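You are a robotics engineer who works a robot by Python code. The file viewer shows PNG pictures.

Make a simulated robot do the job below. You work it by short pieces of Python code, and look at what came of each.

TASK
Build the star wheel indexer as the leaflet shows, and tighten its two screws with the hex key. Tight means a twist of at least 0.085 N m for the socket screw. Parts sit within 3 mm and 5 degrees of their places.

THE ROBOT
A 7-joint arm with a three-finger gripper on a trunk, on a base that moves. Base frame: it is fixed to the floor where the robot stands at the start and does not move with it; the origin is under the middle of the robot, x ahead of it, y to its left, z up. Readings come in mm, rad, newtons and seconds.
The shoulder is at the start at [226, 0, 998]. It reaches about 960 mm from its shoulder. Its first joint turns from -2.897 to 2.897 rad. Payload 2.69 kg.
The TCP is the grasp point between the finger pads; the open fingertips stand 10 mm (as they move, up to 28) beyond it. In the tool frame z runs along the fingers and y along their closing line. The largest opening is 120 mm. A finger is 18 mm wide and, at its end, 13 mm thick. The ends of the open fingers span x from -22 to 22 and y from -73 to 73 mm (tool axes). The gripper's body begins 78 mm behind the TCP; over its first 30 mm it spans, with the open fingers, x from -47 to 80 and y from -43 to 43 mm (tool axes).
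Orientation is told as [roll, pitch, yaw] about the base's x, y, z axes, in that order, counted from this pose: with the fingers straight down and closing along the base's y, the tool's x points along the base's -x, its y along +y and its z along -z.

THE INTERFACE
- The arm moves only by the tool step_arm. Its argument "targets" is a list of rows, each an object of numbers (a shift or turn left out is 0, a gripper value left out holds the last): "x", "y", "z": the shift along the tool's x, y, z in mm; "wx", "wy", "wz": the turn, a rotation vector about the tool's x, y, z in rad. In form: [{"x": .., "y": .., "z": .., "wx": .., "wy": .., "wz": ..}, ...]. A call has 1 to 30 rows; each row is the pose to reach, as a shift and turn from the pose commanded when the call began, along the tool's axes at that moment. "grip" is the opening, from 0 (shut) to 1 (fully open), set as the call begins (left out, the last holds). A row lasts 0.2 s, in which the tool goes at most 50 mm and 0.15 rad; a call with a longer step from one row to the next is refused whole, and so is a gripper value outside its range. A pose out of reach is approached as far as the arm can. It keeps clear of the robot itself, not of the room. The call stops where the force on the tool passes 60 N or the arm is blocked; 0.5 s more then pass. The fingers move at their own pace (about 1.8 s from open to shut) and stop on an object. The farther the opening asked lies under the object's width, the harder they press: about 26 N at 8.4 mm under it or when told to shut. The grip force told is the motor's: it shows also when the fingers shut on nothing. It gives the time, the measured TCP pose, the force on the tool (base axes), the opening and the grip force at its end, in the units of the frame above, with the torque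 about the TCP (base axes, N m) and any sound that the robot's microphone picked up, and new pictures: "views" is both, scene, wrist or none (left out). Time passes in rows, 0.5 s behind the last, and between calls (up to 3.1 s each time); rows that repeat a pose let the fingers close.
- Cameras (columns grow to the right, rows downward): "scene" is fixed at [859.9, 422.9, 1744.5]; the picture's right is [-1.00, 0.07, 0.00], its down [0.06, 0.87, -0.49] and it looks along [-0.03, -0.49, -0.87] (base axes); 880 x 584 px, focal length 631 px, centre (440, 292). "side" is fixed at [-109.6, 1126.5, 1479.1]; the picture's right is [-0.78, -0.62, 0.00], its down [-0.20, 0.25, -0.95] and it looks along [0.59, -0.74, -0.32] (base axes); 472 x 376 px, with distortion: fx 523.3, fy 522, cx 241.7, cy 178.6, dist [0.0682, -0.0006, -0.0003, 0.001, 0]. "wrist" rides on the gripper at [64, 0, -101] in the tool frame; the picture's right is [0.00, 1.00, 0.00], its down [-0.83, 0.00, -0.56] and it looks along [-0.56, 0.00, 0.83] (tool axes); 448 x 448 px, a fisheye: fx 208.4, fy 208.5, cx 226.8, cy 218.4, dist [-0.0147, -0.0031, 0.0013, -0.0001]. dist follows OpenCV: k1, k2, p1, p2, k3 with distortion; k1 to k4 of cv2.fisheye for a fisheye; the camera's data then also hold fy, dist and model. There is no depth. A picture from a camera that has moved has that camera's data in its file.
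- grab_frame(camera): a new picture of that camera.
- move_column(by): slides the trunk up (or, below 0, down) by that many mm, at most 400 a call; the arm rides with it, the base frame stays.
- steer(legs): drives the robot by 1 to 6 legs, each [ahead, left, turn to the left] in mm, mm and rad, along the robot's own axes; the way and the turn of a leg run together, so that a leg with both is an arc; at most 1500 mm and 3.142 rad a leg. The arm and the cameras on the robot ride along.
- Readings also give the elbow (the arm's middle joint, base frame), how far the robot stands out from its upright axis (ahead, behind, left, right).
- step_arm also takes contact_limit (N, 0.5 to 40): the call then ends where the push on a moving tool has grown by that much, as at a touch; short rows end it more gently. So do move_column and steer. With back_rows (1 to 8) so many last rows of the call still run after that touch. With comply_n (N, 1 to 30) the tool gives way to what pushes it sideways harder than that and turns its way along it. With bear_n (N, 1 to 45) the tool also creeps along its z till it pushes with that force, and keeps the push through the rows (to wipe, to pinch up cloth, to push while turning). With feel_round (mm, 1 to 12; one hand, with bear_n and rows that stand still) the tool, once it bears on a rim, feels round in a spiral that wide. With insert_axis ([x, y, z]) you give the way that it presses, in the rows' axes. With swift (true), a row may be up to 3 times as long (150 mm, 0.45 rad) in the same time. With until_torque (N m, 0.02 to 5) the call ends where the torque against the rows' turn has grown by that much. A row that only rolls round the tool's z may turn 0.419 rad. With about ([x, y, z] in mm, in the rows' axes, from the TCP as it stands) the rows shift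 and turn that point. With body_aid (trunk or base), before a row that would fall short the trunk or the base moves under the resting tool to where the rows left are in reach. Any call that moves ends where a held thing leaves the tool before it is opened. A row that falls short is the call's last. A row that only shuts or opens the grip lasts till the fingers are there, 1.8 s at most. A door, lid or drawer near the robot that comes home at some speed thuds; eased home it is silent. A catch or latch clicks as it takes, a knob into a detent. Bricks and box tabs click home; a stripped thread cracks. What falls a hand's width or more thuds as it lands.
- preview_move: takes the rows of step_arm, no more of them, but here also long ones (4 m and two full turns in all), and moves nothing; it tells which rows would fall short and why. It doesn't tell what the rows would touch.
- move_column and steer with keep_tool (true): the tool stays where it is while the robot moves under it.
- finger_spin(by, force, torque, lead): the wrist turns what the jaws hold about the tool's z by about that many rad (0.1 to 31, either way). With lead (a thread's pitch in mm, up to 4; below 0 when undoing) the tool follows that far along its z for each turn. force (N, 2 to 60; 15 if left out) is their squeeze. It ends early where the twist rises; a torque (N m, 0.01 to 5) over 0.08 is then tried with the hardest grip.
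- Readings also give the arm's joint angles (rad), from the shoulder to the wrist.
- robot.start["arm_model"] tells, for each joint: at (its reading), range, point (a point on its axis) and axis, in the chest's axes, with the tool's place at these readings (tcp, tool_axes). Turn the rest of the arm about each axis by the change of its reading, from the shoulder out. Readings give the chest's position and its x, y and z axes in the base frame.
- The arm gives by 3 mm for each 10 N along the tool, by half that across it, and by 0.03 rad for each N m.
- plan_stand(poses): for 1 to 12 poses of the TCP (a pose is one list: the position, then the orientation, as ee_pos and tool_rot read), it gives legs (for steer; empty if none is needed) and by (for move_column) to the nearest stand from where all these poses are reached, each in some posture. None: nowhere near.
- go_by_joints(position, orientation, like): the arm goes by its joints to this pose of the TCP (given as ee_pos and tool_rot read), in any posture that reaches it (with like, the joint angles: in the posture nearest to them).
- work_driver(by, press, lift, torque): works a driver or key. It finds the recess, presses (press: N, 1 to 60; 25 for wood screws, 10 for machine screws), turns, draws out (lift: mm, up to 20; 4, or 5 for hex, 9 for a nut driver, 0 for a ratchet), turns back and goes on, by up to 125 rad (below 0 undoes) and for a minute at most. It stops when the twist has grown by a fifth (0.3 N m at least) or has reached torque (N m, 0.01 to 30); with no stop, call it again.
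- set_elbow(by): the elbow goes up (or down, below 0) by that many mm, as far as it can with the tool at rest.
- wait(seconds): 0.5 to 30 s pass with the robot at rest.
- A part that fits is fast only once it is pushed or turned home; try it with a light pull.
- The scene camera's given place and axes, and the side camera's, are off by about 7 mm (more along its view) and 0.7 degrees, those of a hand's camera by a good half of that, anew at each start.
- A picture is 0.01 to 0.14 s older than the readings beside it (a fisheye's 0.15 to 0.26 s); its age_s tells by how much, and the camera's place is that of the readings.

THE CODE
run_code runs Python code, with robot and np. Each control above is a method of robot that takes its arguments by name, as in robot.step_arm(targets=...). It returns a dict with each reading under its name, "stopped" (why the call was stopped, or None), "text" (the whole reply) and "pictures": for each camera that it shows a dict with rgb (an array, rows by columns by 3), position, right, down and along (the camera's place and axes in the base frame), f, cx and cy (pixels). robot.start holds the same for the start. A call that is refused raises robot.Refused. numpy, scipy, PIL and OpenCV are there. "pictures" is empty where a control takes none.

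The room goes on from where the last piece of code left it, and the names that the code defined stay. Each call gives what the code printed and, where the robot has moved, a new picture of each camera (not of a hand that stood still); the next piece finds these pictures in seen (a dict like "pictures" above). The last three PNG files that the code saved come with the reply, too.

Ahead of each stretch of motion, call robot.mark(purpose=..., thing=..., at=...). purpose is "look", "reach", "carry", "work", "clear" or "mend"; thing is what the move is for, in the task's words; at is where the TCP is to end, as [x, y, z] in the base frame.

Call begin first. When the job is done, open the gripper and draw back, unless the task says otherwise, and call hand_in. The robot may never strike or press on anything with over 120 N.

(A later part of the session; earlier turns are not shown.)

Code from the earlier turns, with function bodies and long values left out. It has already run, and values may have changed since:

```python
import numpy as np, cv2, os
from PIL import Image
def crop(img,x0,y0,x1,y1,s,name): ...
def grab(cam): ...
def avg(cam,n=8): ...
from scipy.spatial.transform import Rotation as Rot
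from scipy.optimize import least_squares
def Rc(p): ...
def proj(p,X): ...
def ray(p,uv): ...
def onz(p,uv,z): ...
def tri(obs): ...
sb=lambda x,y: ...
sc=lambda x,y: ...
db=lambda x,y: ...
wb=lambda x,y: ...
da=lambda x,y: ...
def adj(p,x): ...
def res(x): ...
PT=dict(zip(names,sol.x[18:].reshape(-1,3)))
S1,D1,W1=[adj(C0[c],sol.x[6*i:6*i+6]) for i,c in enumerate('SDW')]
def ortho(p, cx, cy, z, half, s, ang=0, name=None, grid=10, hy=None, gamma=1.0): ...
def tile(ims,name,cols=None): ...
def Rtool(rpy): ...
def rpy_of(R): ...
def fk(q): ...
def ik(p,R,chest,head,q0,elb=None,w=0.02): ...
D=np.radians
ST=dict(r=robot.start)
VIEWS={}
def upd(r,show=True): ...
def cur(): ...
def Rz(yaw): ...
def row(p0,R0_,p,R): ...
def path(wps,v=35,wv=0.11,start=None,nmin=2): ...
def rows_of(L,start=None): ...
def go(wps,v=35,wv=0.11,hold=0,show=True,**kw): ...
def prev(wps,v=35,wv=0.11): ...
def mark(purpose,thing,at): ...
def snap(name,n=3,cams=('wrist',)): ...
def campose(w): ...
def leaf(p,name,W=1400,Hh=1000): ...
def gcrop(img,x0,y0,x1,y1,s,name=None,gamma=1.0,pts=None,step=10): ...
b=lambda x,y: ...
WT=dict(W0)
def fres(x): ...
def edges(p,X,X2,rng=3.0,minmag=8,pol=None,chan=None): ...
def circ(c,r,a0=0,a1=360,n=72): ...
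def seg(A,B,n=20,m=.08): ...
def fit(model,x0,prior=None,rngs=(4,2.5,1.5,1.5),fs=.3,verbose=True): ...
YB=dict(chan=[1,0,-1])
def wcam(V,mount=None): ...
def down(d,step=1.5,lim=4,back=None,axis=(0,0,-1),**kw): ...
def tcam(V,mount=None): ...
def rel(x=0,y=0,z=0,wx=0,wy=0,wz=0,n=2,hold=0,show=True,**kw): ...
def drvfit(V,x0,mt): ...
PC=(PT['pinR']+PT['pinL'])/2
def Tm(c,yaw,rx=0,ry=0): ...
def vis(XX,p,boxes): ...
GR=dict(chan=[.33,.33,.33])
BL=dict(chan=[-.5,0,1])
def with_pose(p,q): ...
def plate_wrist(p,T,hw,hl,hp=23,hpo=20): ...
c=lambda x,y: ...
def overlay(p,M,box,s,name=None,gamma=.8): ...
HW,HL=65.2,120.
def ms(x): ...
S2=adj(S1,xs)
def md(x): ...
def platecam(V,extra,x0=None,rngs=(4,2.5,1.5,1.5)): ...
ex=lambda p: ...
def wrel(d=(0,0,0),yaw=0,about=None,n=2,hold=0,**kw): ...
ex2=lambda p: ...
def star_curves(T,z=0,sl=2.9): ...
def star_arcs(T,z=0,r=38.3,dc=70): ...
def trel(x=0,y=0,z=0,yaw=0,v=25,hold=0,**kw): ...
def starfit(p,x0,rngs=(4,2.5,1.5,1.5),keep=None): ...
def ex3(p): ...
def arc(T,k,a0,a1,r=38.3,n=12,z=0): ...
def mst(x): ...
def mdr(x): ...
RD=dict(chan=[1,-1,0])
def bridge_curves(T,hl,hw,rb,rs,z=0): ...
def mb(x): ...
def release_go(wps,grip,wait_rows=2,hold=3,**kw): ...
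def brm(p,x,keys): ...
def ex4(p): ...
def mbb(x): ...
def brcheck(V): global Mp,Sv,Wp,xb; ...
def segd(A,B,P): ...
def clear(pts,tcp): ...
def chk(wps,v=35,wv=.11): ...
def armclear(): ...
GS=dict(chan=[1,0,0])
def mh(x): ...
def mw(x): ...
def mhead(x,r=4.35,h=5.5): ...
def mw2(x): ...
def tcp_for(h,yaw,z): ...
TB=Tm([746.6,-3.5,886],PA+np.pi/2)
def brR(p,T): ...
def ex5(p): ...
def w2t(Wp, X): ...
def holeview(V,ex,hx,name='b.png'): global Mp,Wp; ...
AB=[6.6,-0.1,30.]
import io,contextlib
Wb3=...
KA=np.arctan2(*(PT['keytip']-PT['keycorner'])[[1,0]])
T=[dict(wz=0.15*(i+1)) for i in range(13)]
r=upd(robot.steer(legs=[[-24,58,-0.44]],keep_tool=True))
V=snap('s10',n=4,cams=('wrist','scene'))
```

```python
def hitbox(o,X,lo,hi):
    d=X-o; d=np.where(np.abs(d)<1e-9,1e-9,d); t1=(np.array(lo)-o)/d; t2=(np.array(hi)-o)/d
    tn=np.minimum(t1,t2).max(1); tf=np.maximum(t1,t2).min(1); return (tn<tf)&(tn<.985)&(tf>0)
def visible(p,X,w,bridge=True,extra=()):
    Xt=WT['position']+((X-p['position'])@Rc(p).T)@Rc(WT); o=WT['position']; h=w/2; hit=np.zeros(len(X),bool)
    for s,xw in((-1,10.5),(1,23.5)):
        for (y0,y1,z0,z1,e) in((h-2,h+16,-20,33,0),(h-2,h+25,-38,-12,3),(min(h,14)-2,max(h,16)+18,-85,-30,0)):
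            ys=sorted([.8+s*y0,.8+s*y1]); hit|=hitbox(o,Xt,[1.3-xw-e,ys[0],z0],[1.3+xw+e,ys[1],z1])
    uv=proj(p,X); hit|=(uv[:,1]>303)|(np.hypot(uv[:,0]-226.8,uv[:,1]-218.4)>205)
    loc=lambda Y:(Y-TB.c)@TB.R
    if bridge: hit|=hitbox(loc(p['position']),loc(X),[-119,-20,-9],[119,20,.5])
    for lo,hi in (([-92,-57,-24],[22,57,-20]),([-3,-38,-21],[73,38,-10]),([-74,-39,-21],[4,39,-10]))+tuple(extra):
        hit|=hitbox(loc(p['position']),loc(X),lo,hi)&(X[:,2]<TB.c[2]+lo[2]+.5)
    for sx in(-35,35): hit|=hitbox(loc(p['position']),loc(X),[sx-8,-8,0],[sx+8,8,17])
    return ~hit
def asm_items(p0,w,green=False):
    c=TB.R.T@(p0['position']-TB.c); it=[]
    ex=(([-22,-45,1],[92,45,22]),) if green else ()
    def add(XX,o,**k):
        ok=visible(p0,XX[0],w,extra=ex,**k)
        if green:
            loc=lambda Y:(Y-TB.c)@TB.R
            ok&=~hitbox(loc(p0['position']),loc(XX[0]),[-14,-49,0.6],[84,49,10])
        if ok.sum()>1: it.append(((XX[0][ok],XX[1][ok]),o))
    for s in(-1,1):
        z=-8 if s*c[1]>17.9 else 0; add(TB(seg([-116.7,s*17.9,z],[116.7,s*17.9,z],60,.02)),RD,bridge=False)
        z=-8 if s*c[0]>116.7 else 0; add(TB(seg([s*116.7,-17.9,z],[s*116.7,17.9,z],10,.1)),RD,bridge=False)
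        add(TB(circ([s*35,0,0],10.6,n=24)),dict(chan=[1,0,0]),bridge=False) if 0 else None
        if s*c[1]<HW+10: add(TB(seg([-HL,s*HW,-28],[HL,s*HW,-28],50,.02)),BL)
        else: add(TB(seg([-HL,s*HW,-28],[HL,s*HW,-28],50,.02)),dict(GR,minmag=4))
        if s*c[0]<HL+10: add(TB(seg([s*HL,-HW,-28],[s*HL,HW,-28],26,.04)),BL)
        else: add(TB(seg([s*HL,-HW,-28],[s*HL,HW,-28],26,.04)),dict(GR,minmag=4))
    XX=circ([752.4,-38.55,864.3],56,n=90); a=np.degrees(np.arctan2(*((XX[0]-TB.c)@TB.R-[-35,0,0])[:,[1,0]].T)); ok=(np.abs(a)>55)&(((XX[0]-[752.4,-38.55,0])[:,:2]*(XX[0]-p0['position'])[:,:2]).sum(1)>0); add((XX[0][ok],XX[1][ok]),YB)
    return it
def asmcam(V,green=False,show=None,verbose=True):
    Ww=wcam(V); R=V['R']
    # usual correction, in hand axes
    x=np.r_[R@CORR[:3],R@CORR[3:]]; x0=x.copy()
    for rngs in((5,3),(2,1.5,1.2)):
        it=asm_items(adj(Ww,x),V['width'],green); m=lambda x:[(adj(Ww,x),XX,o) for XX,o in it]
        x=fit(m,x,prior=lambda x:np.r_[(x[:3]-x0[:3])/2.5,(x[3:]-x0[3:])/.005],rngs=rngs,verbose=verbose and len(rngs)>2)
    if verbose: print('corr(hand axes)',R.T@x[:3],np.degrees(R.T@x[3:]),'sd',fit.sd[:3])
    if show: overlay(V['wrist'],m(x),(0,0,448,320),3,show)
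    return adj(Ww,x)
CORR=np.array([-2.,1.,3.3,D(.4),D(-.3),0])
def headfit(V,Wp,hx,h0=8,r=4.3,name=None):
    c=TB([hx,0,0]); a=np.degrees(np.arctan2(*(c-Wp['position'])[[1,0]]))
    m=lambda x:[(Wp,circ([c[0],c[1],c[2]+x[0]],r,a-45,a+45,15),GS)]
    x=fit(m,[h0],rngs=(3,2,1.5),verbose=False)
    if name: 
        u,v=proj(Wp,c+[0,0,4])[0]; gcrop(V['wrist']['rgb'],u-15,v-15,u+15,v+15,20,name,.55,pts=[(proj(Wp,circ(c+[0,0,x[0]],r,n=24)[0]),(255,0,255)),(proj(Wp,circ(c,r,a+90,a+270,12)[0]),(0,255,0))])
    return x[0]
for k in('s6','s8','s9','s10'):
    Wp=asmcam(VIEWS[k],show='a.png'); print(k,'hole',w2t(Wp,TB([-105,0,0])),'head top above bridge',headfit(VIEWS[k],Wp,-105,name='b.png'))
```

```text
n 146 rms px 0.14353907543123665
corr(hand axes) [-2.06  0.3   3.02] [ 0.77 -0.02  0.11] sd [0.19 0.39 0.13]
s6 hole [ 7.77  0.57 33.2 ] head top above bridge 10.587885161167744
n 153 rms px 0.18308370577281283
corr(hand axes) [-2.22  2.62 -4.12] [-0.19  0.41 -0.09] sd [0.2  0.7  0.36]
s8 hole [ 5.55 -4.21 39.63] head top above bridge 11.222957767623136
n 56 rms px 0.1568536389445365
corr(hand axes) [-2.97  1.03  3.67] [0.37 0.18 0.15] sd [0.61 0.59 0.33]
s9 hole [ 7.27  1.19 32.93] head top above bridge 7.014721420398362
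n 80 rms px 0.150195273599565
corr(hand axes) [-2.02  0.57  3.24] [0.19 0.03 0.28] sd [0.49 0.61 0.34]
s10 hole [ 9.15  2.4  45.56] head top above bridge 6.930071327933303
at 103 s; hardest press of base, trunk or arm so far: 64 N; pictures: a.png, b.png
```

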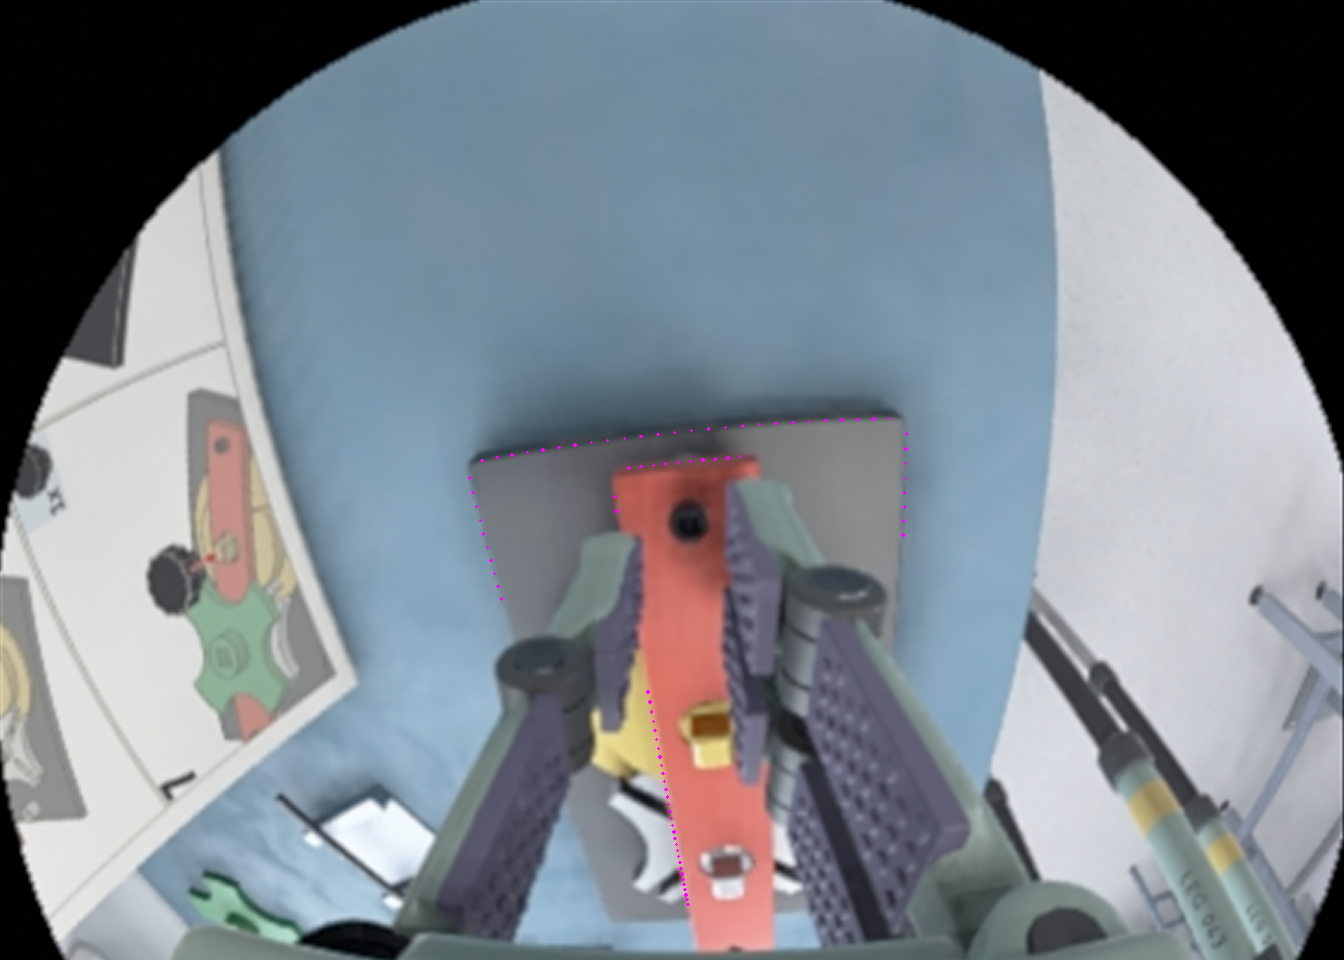

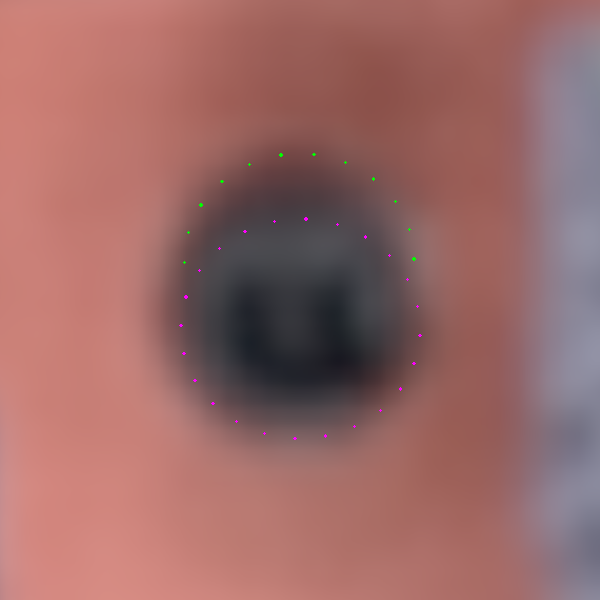

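```python
V=VIEWS['s10']; p=tcam(V); u,v=proj(Wp,TB([-105,0,6.93]))[0]; s_=onz(p,(u,v),37.0); print(s_)
AX=np.array([.9,.7,0]); off=s_-AX
mark('work','first screw',[763,-107,922])
def spinrows(a,dz=0,dx=0,dy=0,step=.4):
    n=int(np.ceil(abs(a)/step))+1; k=np.arange(1,n+1); sp=np.minimum(1,np.minimum(k,n+1-k)/2); s=np.cumsum(sp)/sp.sum()
    return [dict(wz=float(a*t),z=float(dz*t),x=float(dx*t),y=float(dy*t)) for t in s]
T=spinrows(-4.3,9.0,off[0]-6.7,off[1])
try: r=upd(robot.step_arm(targets=T+[T[-1]]*2,about=[6.7,0,30.]))
except robot.Refused as e: print('refused',e)
```

```text
[ 9.77  2.31 37.  ]
refused row 2 steps farther than a row can; nothing moved
at 103 s; hardest press of base, trunk or arm so far: 64 N; pictures: scene, wrist, side
```

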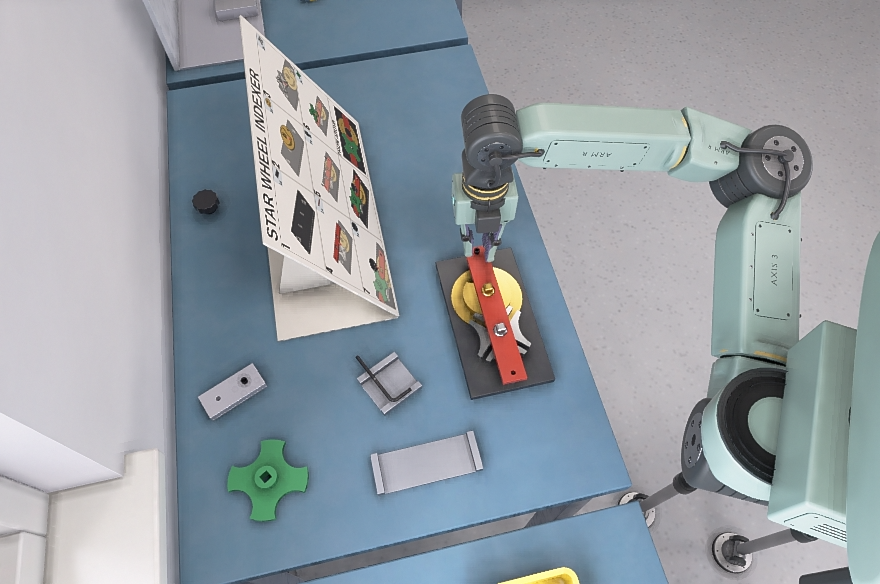

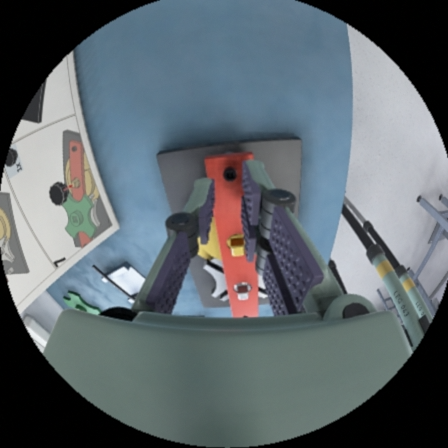

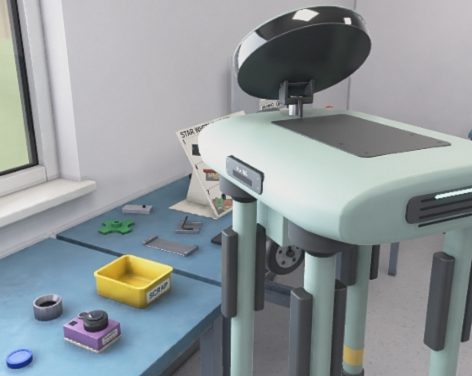

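```python
T=spinrows(-4.3,9.0,off[0]-6.7,off[1],step=.33)
r=upd(robot.step_arm(targets=T+[T[-1]]*3,about=[6.7,0,30.],swift=True))
V=snap('s11',n=4); Wp=asmcam(V,show='a.png'); print('hole',w2t(Wp,TB([-105,0,0])),'head',headfit(V,Wp,-105,name='b.png'))
```

```text
t 107.1 pos [768.4, -112.7, 924.7] rot [  0.52  -0.23 -21.31] F [0.5, -0.4, -0.3] T [0.0, 0.01, -0.01] w 18.5 gf 0.0 stop None
   q [ 1.43  1.77 -1.28  1.82 -1.29  1.79 -2.75] elb [415.0, -87.6, 1071.0] chest [396.4, 301.0, 989.9]
   > mean force: [0.07, 0.05, 0.42]
   > joints allow a turn about the tool's z of: [1.745, -0.175]
   > hardest press of base, trunk or arm so far: 64 N
   > stops so far: 2
n 99 rms px 0.20946313588077878
corr(hand axes) [ 2.22 -0.95  3.67] [ 0.07 -1.01 -0.03] sd [0.28 0.56 0.28]
hole [ 7.81  3.65 36.06] head 8.01168544697936
at 107 s; hardest press of base, trunk or arm so far: 64 N; pictures: scene, wrist, side, a.png, b.png
```

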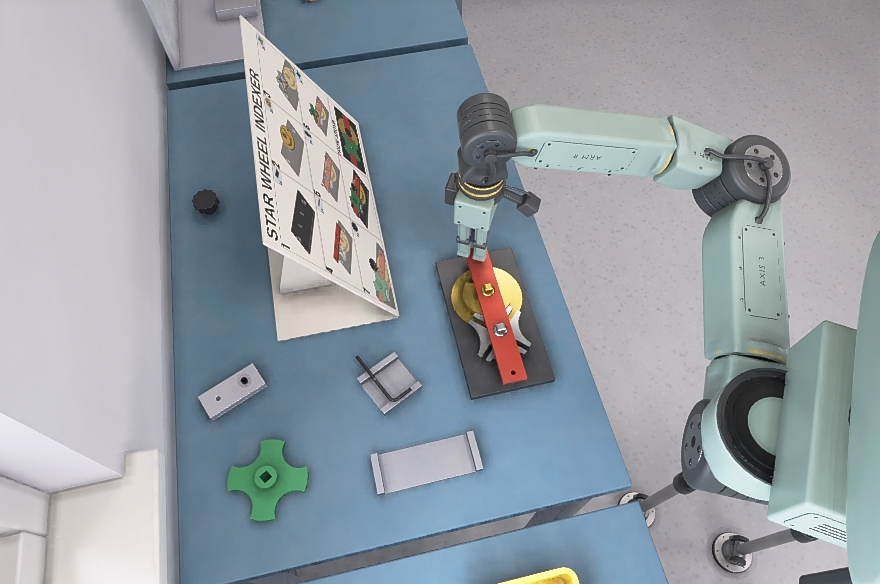

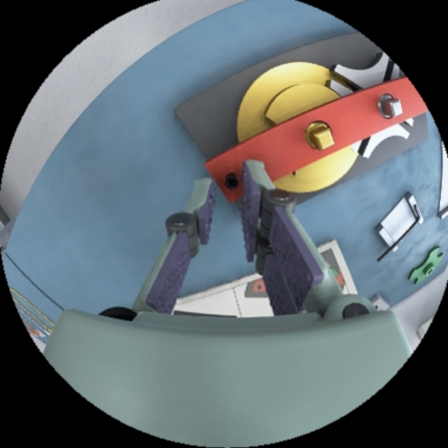

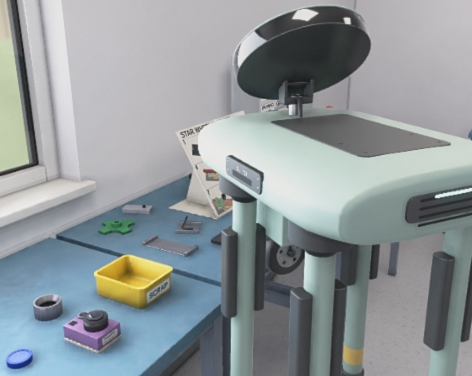

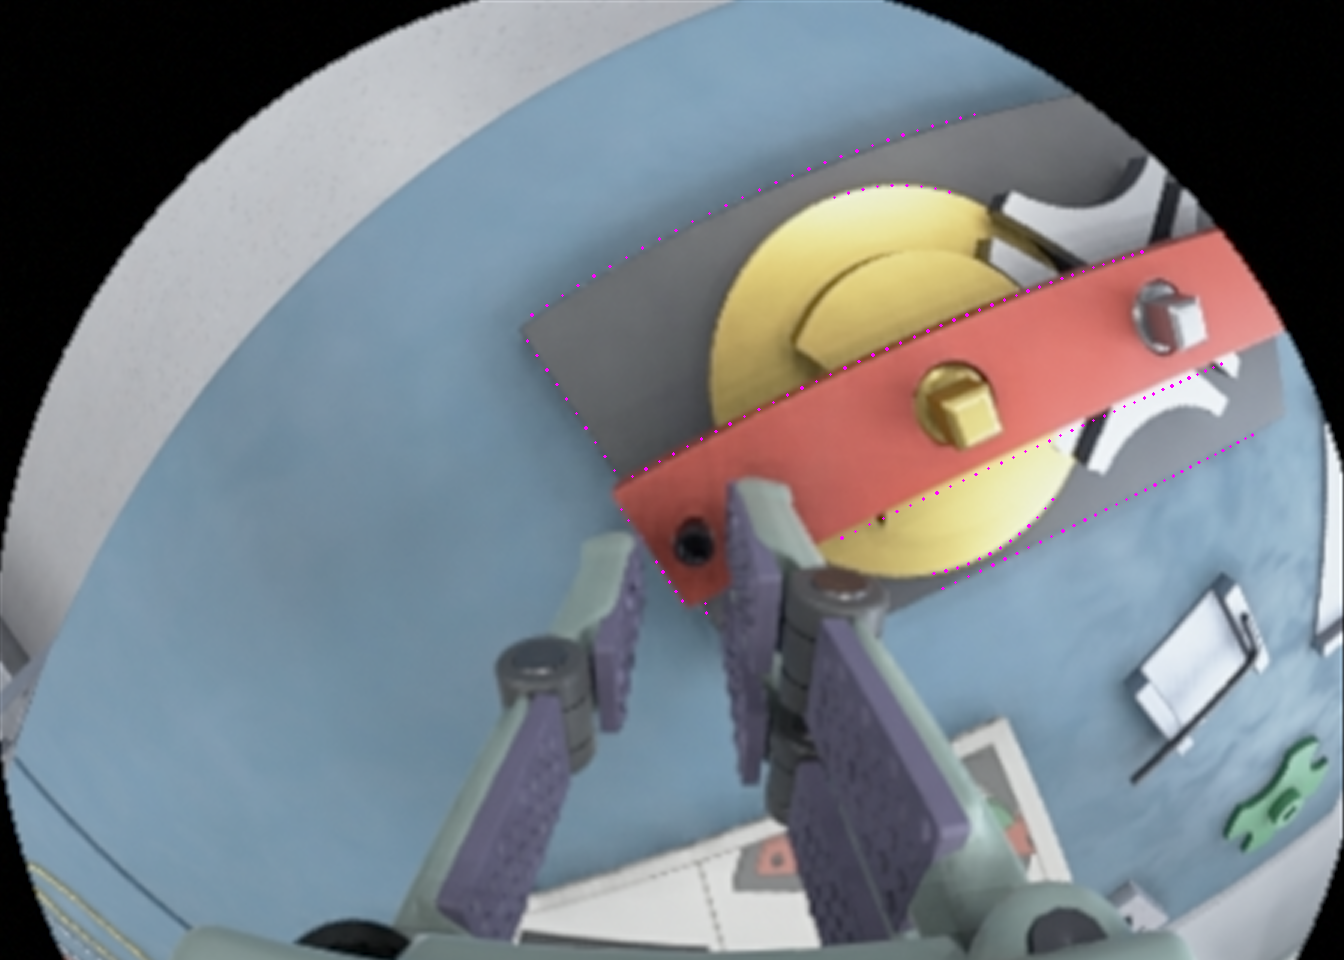

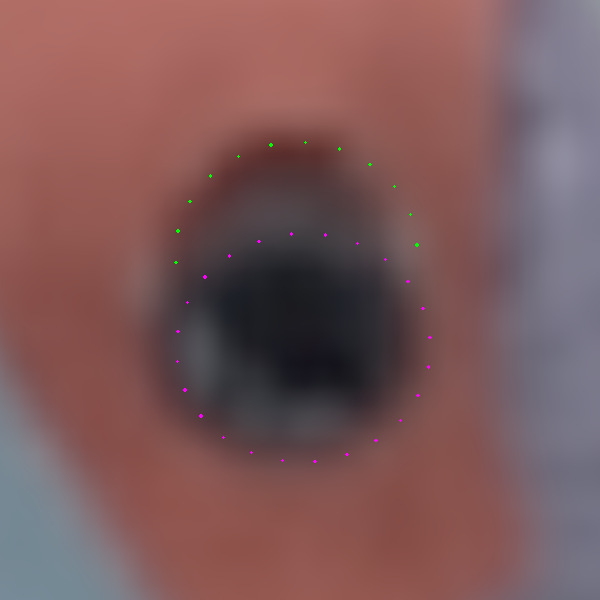

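```python
RC=dict(chan=[1,0,0])
def asm_items(p0,w,green=False):
    c=TB.R.T@(p0['position']-TB.c); it=[]; loc=lambda Y:(Y-TB.c)@TB.R
    def add(XX,o,side=None,**k):
        ok=visible(p0,XX[0],w,**k)
        if green: ok&=~hitbox(loc(p0['position']),loc(XX[0]),[-14,-49,0.6],[84,49,10])
        if side is not None:   # a side face shows: keep the top edge only where that face is wide enough
            a=proj(p0,XX[0]); t=proj(p0,XX[1])-a; t/=np.linalg.norm(t,axis=1)[:,None]; b=proj(p0,XX[0]-[0,0,side])-a
            wd=np.abs(b[:,0]*t[:,1]-b[:,1]*t[:,0]); ok&=(wd>2.8)|(wd<.3)
        if ok.sum()>1: it.append(((XX[0][ok],XX[1][ok]),o))
    for s in(-1,1):
        n=s*c[1]>17.9; add(TB(seg([-116.7,s*17.9,0],[116.7,s*17.9,0],60,.02)),dict(RC,minmag=4) if n else RD,8 if n else None,bridge=False)
        n=s*c[0]>116.7; add(TB(seg([s*116.7,-17.9,0],[s*116.7,17.9,0],10,.1)),dict(RC,minmag=4) if n else RD,8 if n else None,bridge=False)
        add(TB(circ([s*35,0,0],10.7,n=30)),dict(RD,minmag=6),bridge=False)
        n=s*c[1]>HW; add(TB(seg([-HL,s*HW,-28],[HL,s*HW,-28],50,.02)),dict(RC,minmag=4) if n else BL,10 if n else None)
        n=s*c[0]>HL; add(TB(seg([s*HL,-HW,-28],[s*HL,HW,-28],26,.04)),dict(RC,minmag=4) if n else BL,10 if n else None)
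    XX=circ([752.4,-38.55,864.3],56,n=90); a=np.degrees(np.arctan2(*((XX[0]-TB.c)@TB.R-[-35,0,0])[:,[1,0]].T)); ok=(np.abs(a)>55)&(((XX[0]-[752.4,-38.55,0])[:,:2]*(XX[0]-p0['position'])[:,:2]).sum(1)>-200); add((XX[0][ok],XX[1][ok]),YB)
    return it
def hitsq(p,X):
    loc=lambda Y:(Y-TB.c)@TB.R
_vis0=visible
CAMS={}
def q(f,*a,**k):
    with contextlib.redirect_stdout(io.StringIO()): return f(*a,**k)
CAMS['drv5']=q(platecam,VIEWS['drv5'],ex)[0]; CAMS['drv6']=q(platecam,VIEWS['drv6'],ex2)[0]
for k in('star3','star4','star5'): CAMS[k]=q(platecam,VIEWS[k],ex3)[0]
for k in('br3','br4','br5'): CAMS[k]=q(platecam,VIEWS[k],ex4,x0=np.array([0,-1,-3,0,0,0.]))[0]
ims=[]
for k in('br6','s4','s6','s8','s9','s10','s11'):
    CORR=np.array([-1.,.5,3.2,D(.2),D(-.2),0]); print(k); CAMS[k]=asmcam(VIEWS[k],show='t.png'); ims.append(Image.open('t.png').resize((672,480)))
    print('   hole',w2t(CAMS[k],TB([-105,0,0])),'head',headfit(VIEWS[k],CAMS[k],-105))
tile(ims[1:],'a.png',2)
keys=list(CAMS)
def hres(x,det=False):
    mt=adj(WT,x[:6]); Qw=Rot.from_rotvec(x[9:12]).as_matrix(); r=[]
    for k in keys:
        Vk=VIEWS[k]
        # reading, and the pose implied by the camera's data
        R2=Rc(Vk['wrist']).T@Rc(WT); p2=Vk['wrist']['position']-R2@WT['position']
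        for pp,RR in((Vk['p'],Vk['R']),(p2,R2)):
            Ct=CAMS[k]; Rt=Rc(Ct).T@Rc(mt); pt=Ct['position']-Rt@mt['position']+Rt@[0,0,35]
            pr=Qw@(pp+RR@[0,0,35]-PC)+PC+x[6:9]; r.append(np.r_[(pt-pr)/1.0,Rot.from_matrix(Rt@(Qw@RR).T).as_rotvec()/.004])
    r=np.array(r)
    return r if det else np.r_[r.ravel(),x[:3]/4,x[3:6]/.007,x[6:9]/5,x[9:]/.01]
s=least_squares(hres,np.zeros(12)); print(s.x[:3],np.degrees(s.x[3:6]),s.x[6:9],np.degrees(s.x[9:])); R_=hres(s.x,True)
for i,k in enumerate(keys): print(k,R_[2*i],R_[2*i+1])
WT2=adj(WT,s.x[:6]); HE=s.x
t2w=lambda X:WT['position']+Rc(WT).T@(Rc(WT2)@(np.asarray(X,float)-WT2['position']))
print('true axis in my hand frame',t2w([0,0,27]),t2w([0,0,60]))
```

```text
br6
n 267 rms px 0.16245564838069027
corr(hand axes) [-2.86  0.4   3.58] [0.94 0.54 0.36] sd [0.26 0.33 0.15]
   hole [-105.12  -66.93  101.14] head 10.103616456796535
s4
n 140 rms px 0.1634847413746914
corr(hand axes) [-1.17  0.76  3.38] [0.63 0.07 0.18] sd [0.24 0.44 0.12]
   hole [ 5.18  0.82 50.15] head 3.9384003600577757
s6
n 129 rms px 0.15900950927681387
corr(hand axes) [-2.5   0.12  3.47] [0.71 0.03 0.21] sd [0.2  0.36 0.12]
   hole [ 8.08  0.69 32.69] head 10.714335776691389
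s8
n 179 rms px 0.13059441377452072
corr(hand axes) [-2.85 -0.16  3.52] [ 0.57 -0.3   0.16] sd [0.14 0.23 0.18]
   hole [ 7.87  0.64 32.72] head 9.507902328732728
s9
n 61 rms px 0.14425357284394089
corr(hand axes) [-2.27  0.72  3.76] [ 0.27 -0.07  0.09] sd [0.54 0.51 0.32]
   hole [ 7.16  1.21 33.1 ] head 6.897047446421694
s10
n 79 rms px 0.1271762057438131
corr(hand axes) [-2.78  0.22  3.33] [0.1  0.05 0.23] sd [0.44 0.28 0.33]
   hole [ 9.87  2.45 45.47] head 8.404210300182068
s11
n 122 rms px 0.20821030500136978
corr(hand axes) [-2.61  0.63  2.01] [0.45 0.51 0.05] sd [0.28 0.42 0.18]
   hole [ 8.99  3.04 36.17] head 11.10704617553717
[-1.99  0.57  1.23] [0.46 0.05 0.21] [-0.52  0.27 -2.01] [0.08 0.17 0.09]
drv5 [-0.48  0.16 -0.1  -1.55 -0.53 -0.43] [-0.88  0.49  1.21 -1.26 -0.12 -0.18]
drv6 [ 0.17  0.23  0.5   0.07 -0.62  0.05] [ 0.79 -0.37  0.37  0.03 -0.66 -0.09]
star3 [ 0.    0.85  0.17  0.12 -0.17  0.41] [-0.16 -0.11 -0.18  0.66 -0.13  0.2 ]
star4 [-0.62  0.43 -0.66  0.04 -0.76 -0.04] [-0.86  1.17 -1.3   1.28 -0.17 -0.71]
star5 [-0.06  0.8  -1.61 -0.78 -1.38  1.78] [ 0.48 -0.31 -0.13 -0.04 -1.45  1.34]
br3 [-1.37 -0.26 -0.23  1.6   0.02  0.  ] [ 1.29  0.45 -0.31  1.33 -0.25  0.25]
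br4 [-0.62  0.44  0.12  0.85 -0.11 -0.29] [ 0.68  0.98  0.54  0.66 -0.4   0.45]
br5 [ 0.04 -0.21  0.05  1.23 -0.55  0.2 ] [ 0.55  0.03  0.84  1.15 -0.7   0.48]
br6 [-1.08 -0.75 -0.87  0.21  2.22 -1.07] [ 0.62 -0.22  0.64  0.62  1.36 -0.86]
s4 [-0.38  0.41  0.05 -0.7  -0.05 -0.24] [-0.38 -1.21  0.01 -1.13 -0.55 -0.07]
s6 [-0.31 -1.26 -0.   -0.98  0.15 -0.4 ] [ 0.62  0.37  0.05 -1.29 -0.44 -0.29]
s8 [-1.62 -0.08  0.28 -0.56  0.83 -0.17] [ 0.4   0.05 -0.64 -0.68  0.96 -0.35]
s9 [-0.44  0.27 -0.2   0.11  0.12  0.14] [-0.07 -2.34  0.55  0.05  0.36 -0.24]
s10 [-0.26  0.54  0.11 -0.44  0.86 -0.44] [ 2.45 -0.13  0.11 -0.45  0.87 -0.71]
s11 [-0.07  0.18  0.95  0.43  1.12  0.34] [ 1.54 -0.58 -0.38  0.35  0.63  0.64]
true axis in my hand frame [ 1.89  0.69 25.71] [ 1.86  0.95 58.71]
at 107 s; hardest press of base, trunk or arm so far: 64 N; pictures: t.png, a.png
```

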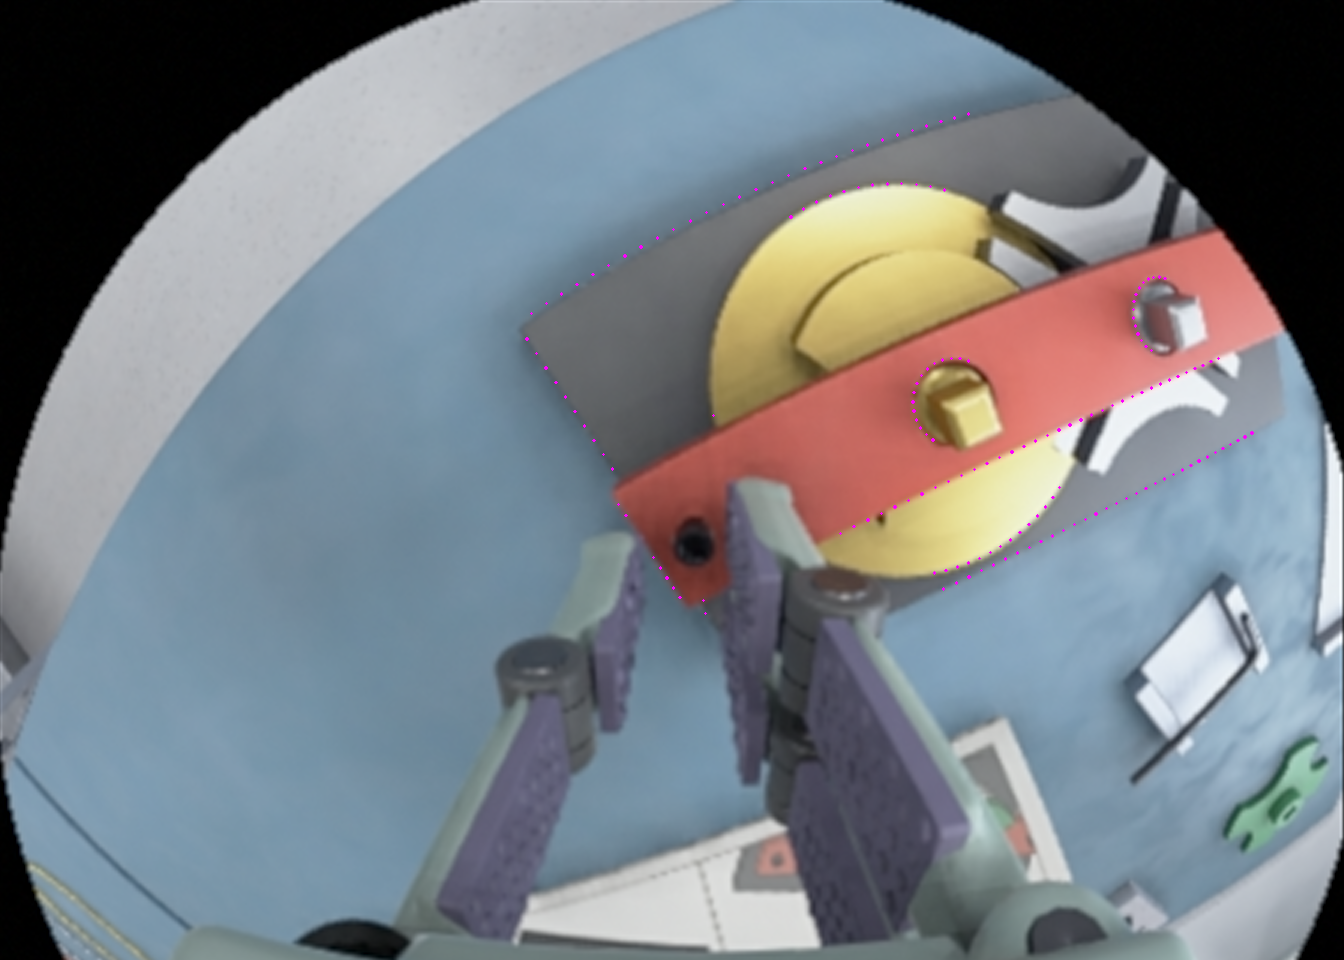

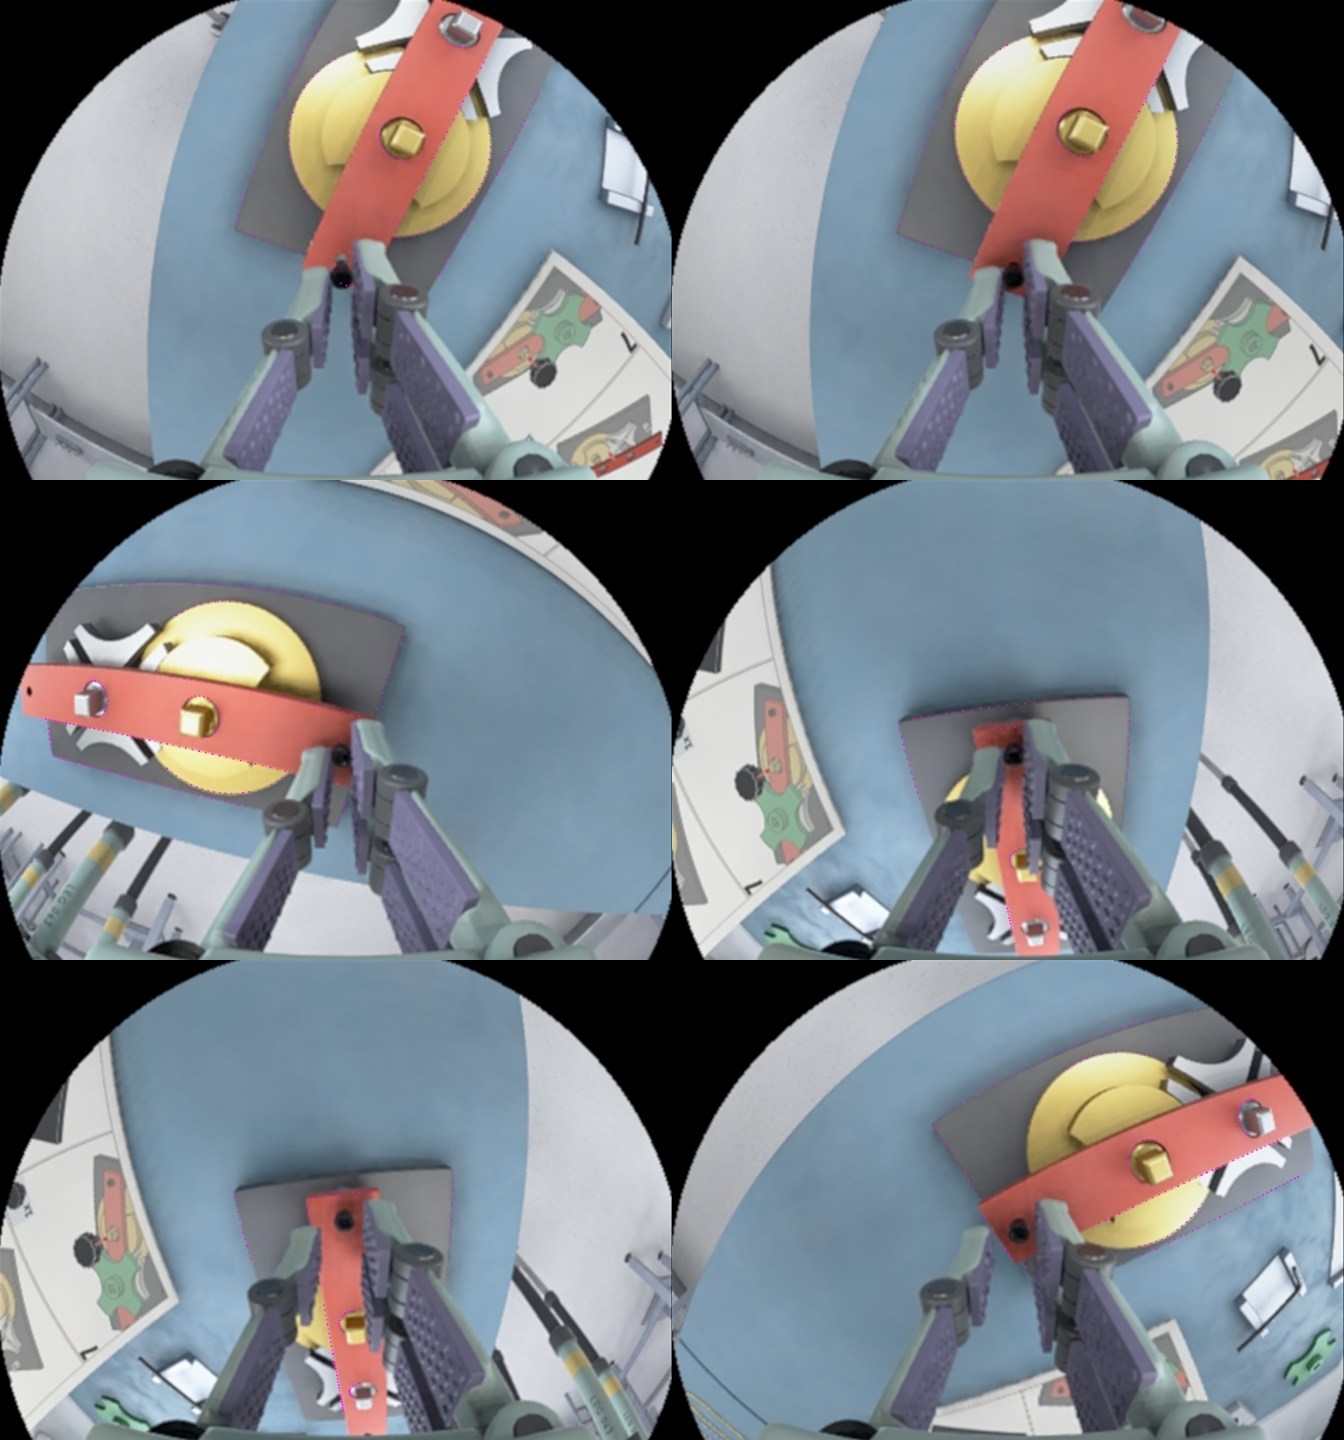

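```python
AX=np.array([1.6,.7,0]); CORR=np.array([-2.3,.5,3.3,D(.45),D(.05),D(.2)])
def headxy(V,zt,x0,r=4.3):
    p=tcam(V); m=lambda x:[(p,circ([x[0],x[1],zt],r,110,250,20),GS),(p,circ([x[0],x[1],zt+2],r,70,100,5),GS),(p,circ([x[0],x[1],zt+2],r,260,290,5),GS)]
    return fit(m,x0,rngs=(3,2,1.5),verbose=False)
V=VIEWS['s11']; s_=headxy(V,36.15-9.4,[8.4,3.1]); print(s_)
RO=6.3
r=rel(x=s_[0]-AX[0]-RO,y=s_[1]-AX[1],z=3.4,n=2,hold=2)
V=snap('s12',n=3); print(headxy(V,32.7-9.4,[7.9,.7]))
r=rel(n=1,grip=4.5/120)
print(robot.preview_move(targets=[dict(wz=.45*k) for k in range(1,13)])['text'])
```

```text
[8.19 2.97]
t 108.0 pos [769.0, -110.0, 923.4] rot [  0.63  -0.34 -21.49] F [-0.5, 0.6, -0.2] T [-0.04, 0.01, 0.03] w 18.5 gf 0.0 stop None
   q [ 1.43  1.77 -1.28  1.83 -1.29  1.78 -2.74] elb [416.1, -87.5, 1070.4] chest [396.4, 301.0, 989.9]
   > mean force: [0.07, 0.26, -0.11]
   > joints allow a turn about the tool's z of: [1.745, -0.175]
   > hardest press of base, trunk or arm so far: 64 N
   > stops so far: 2
[ 8.59 -0.01]
t 109.1 pos [769.9, -110.7, 922.6] rot [  0.34  -0.17 -21.49] F [-0.3, -0.8, -0.7] T [-0.02, 0.03, 0.0] w 8.7 gf 18.4 stop None
   q [ 1.43  1.77 -1.28  1.83 -1.29  1.78 -2.74] elb [416.1, -87.5, 1070.4] chest [396.3, 301.0, 989.9]
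   > mean force: [-0.28, -0.98, 0.12]
   > joints allow a turn about the tool's z of: [1.745, -0.175]
   > hardest press of base, trunk or arm so far: 64 N
   > stops so far: 2
every row is in reach
at 109 s; hardest press of base, trunk or arm so far: 64 N; pictures: scene, wrist, side
```

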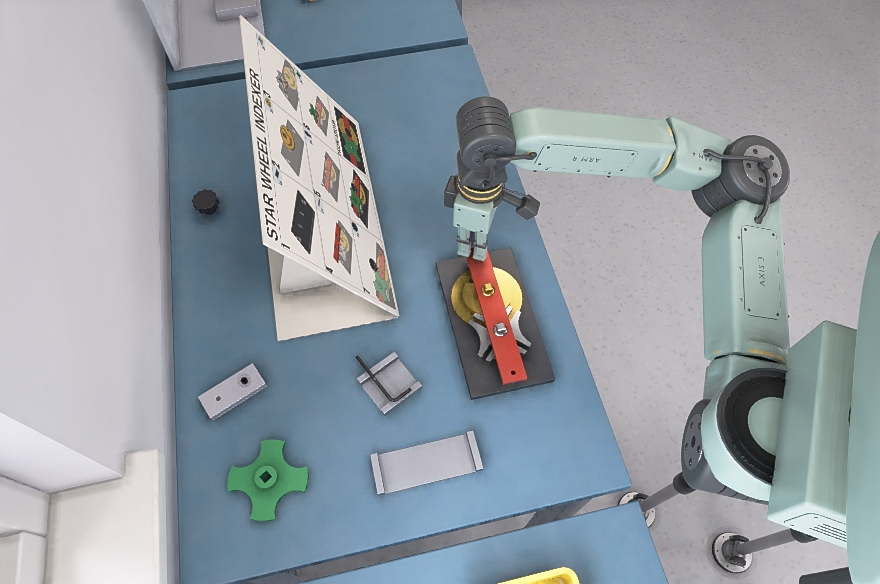

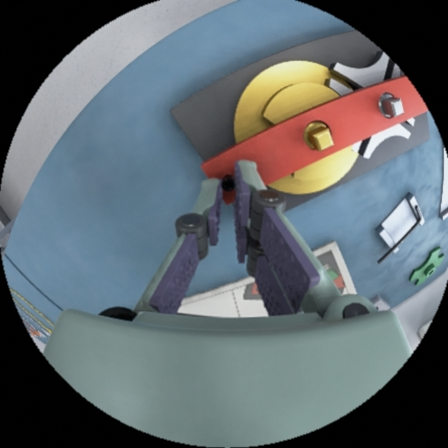

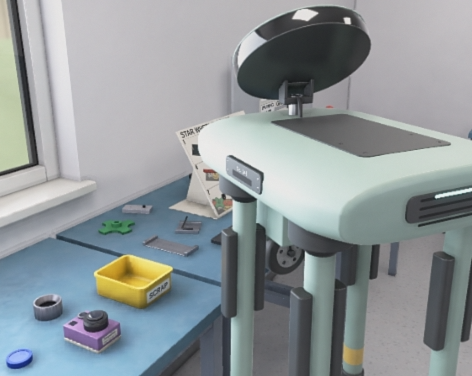

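```python
Dn=avg('side',6); Sn=avg('scene',3)
r=ST['r']; CH=np.array(r['chest position']); CA=np.array(r['chest axes']).T
_,_,pts=fk(np.array(r['joint angles'])); print(pts)
Dc=with_pose(Dn,D1); Sc=with_pose(Sn,S2)
gcrop(Dn['rgb'],180,60,472,330,4.5,'a.png',.8)
gcrop(VIEWS['A0']['scene']['rgb'],600,0,880,330,3.5,'b.png',.9)
gcrop(VIEWS['br3']['side']['rgb'],280,30,472,260,5,'c.png',.9)
```

```text
[[ 100.      0.    100.  ]
 [ 100.      0.      0.  ]
 [ 115.07 -104.77   21.58]
 [ 183.44 -342.36   81.74]
 [ 297.43 -323.23  115.8 ]
 [ 511.1  -215.9   168.29]
 [ 511.33 -215.53   98.29]]
at 109 s; hardest press of base, trunk or arm so far: 64 N; pictures: a.png, b.png, c.png
```

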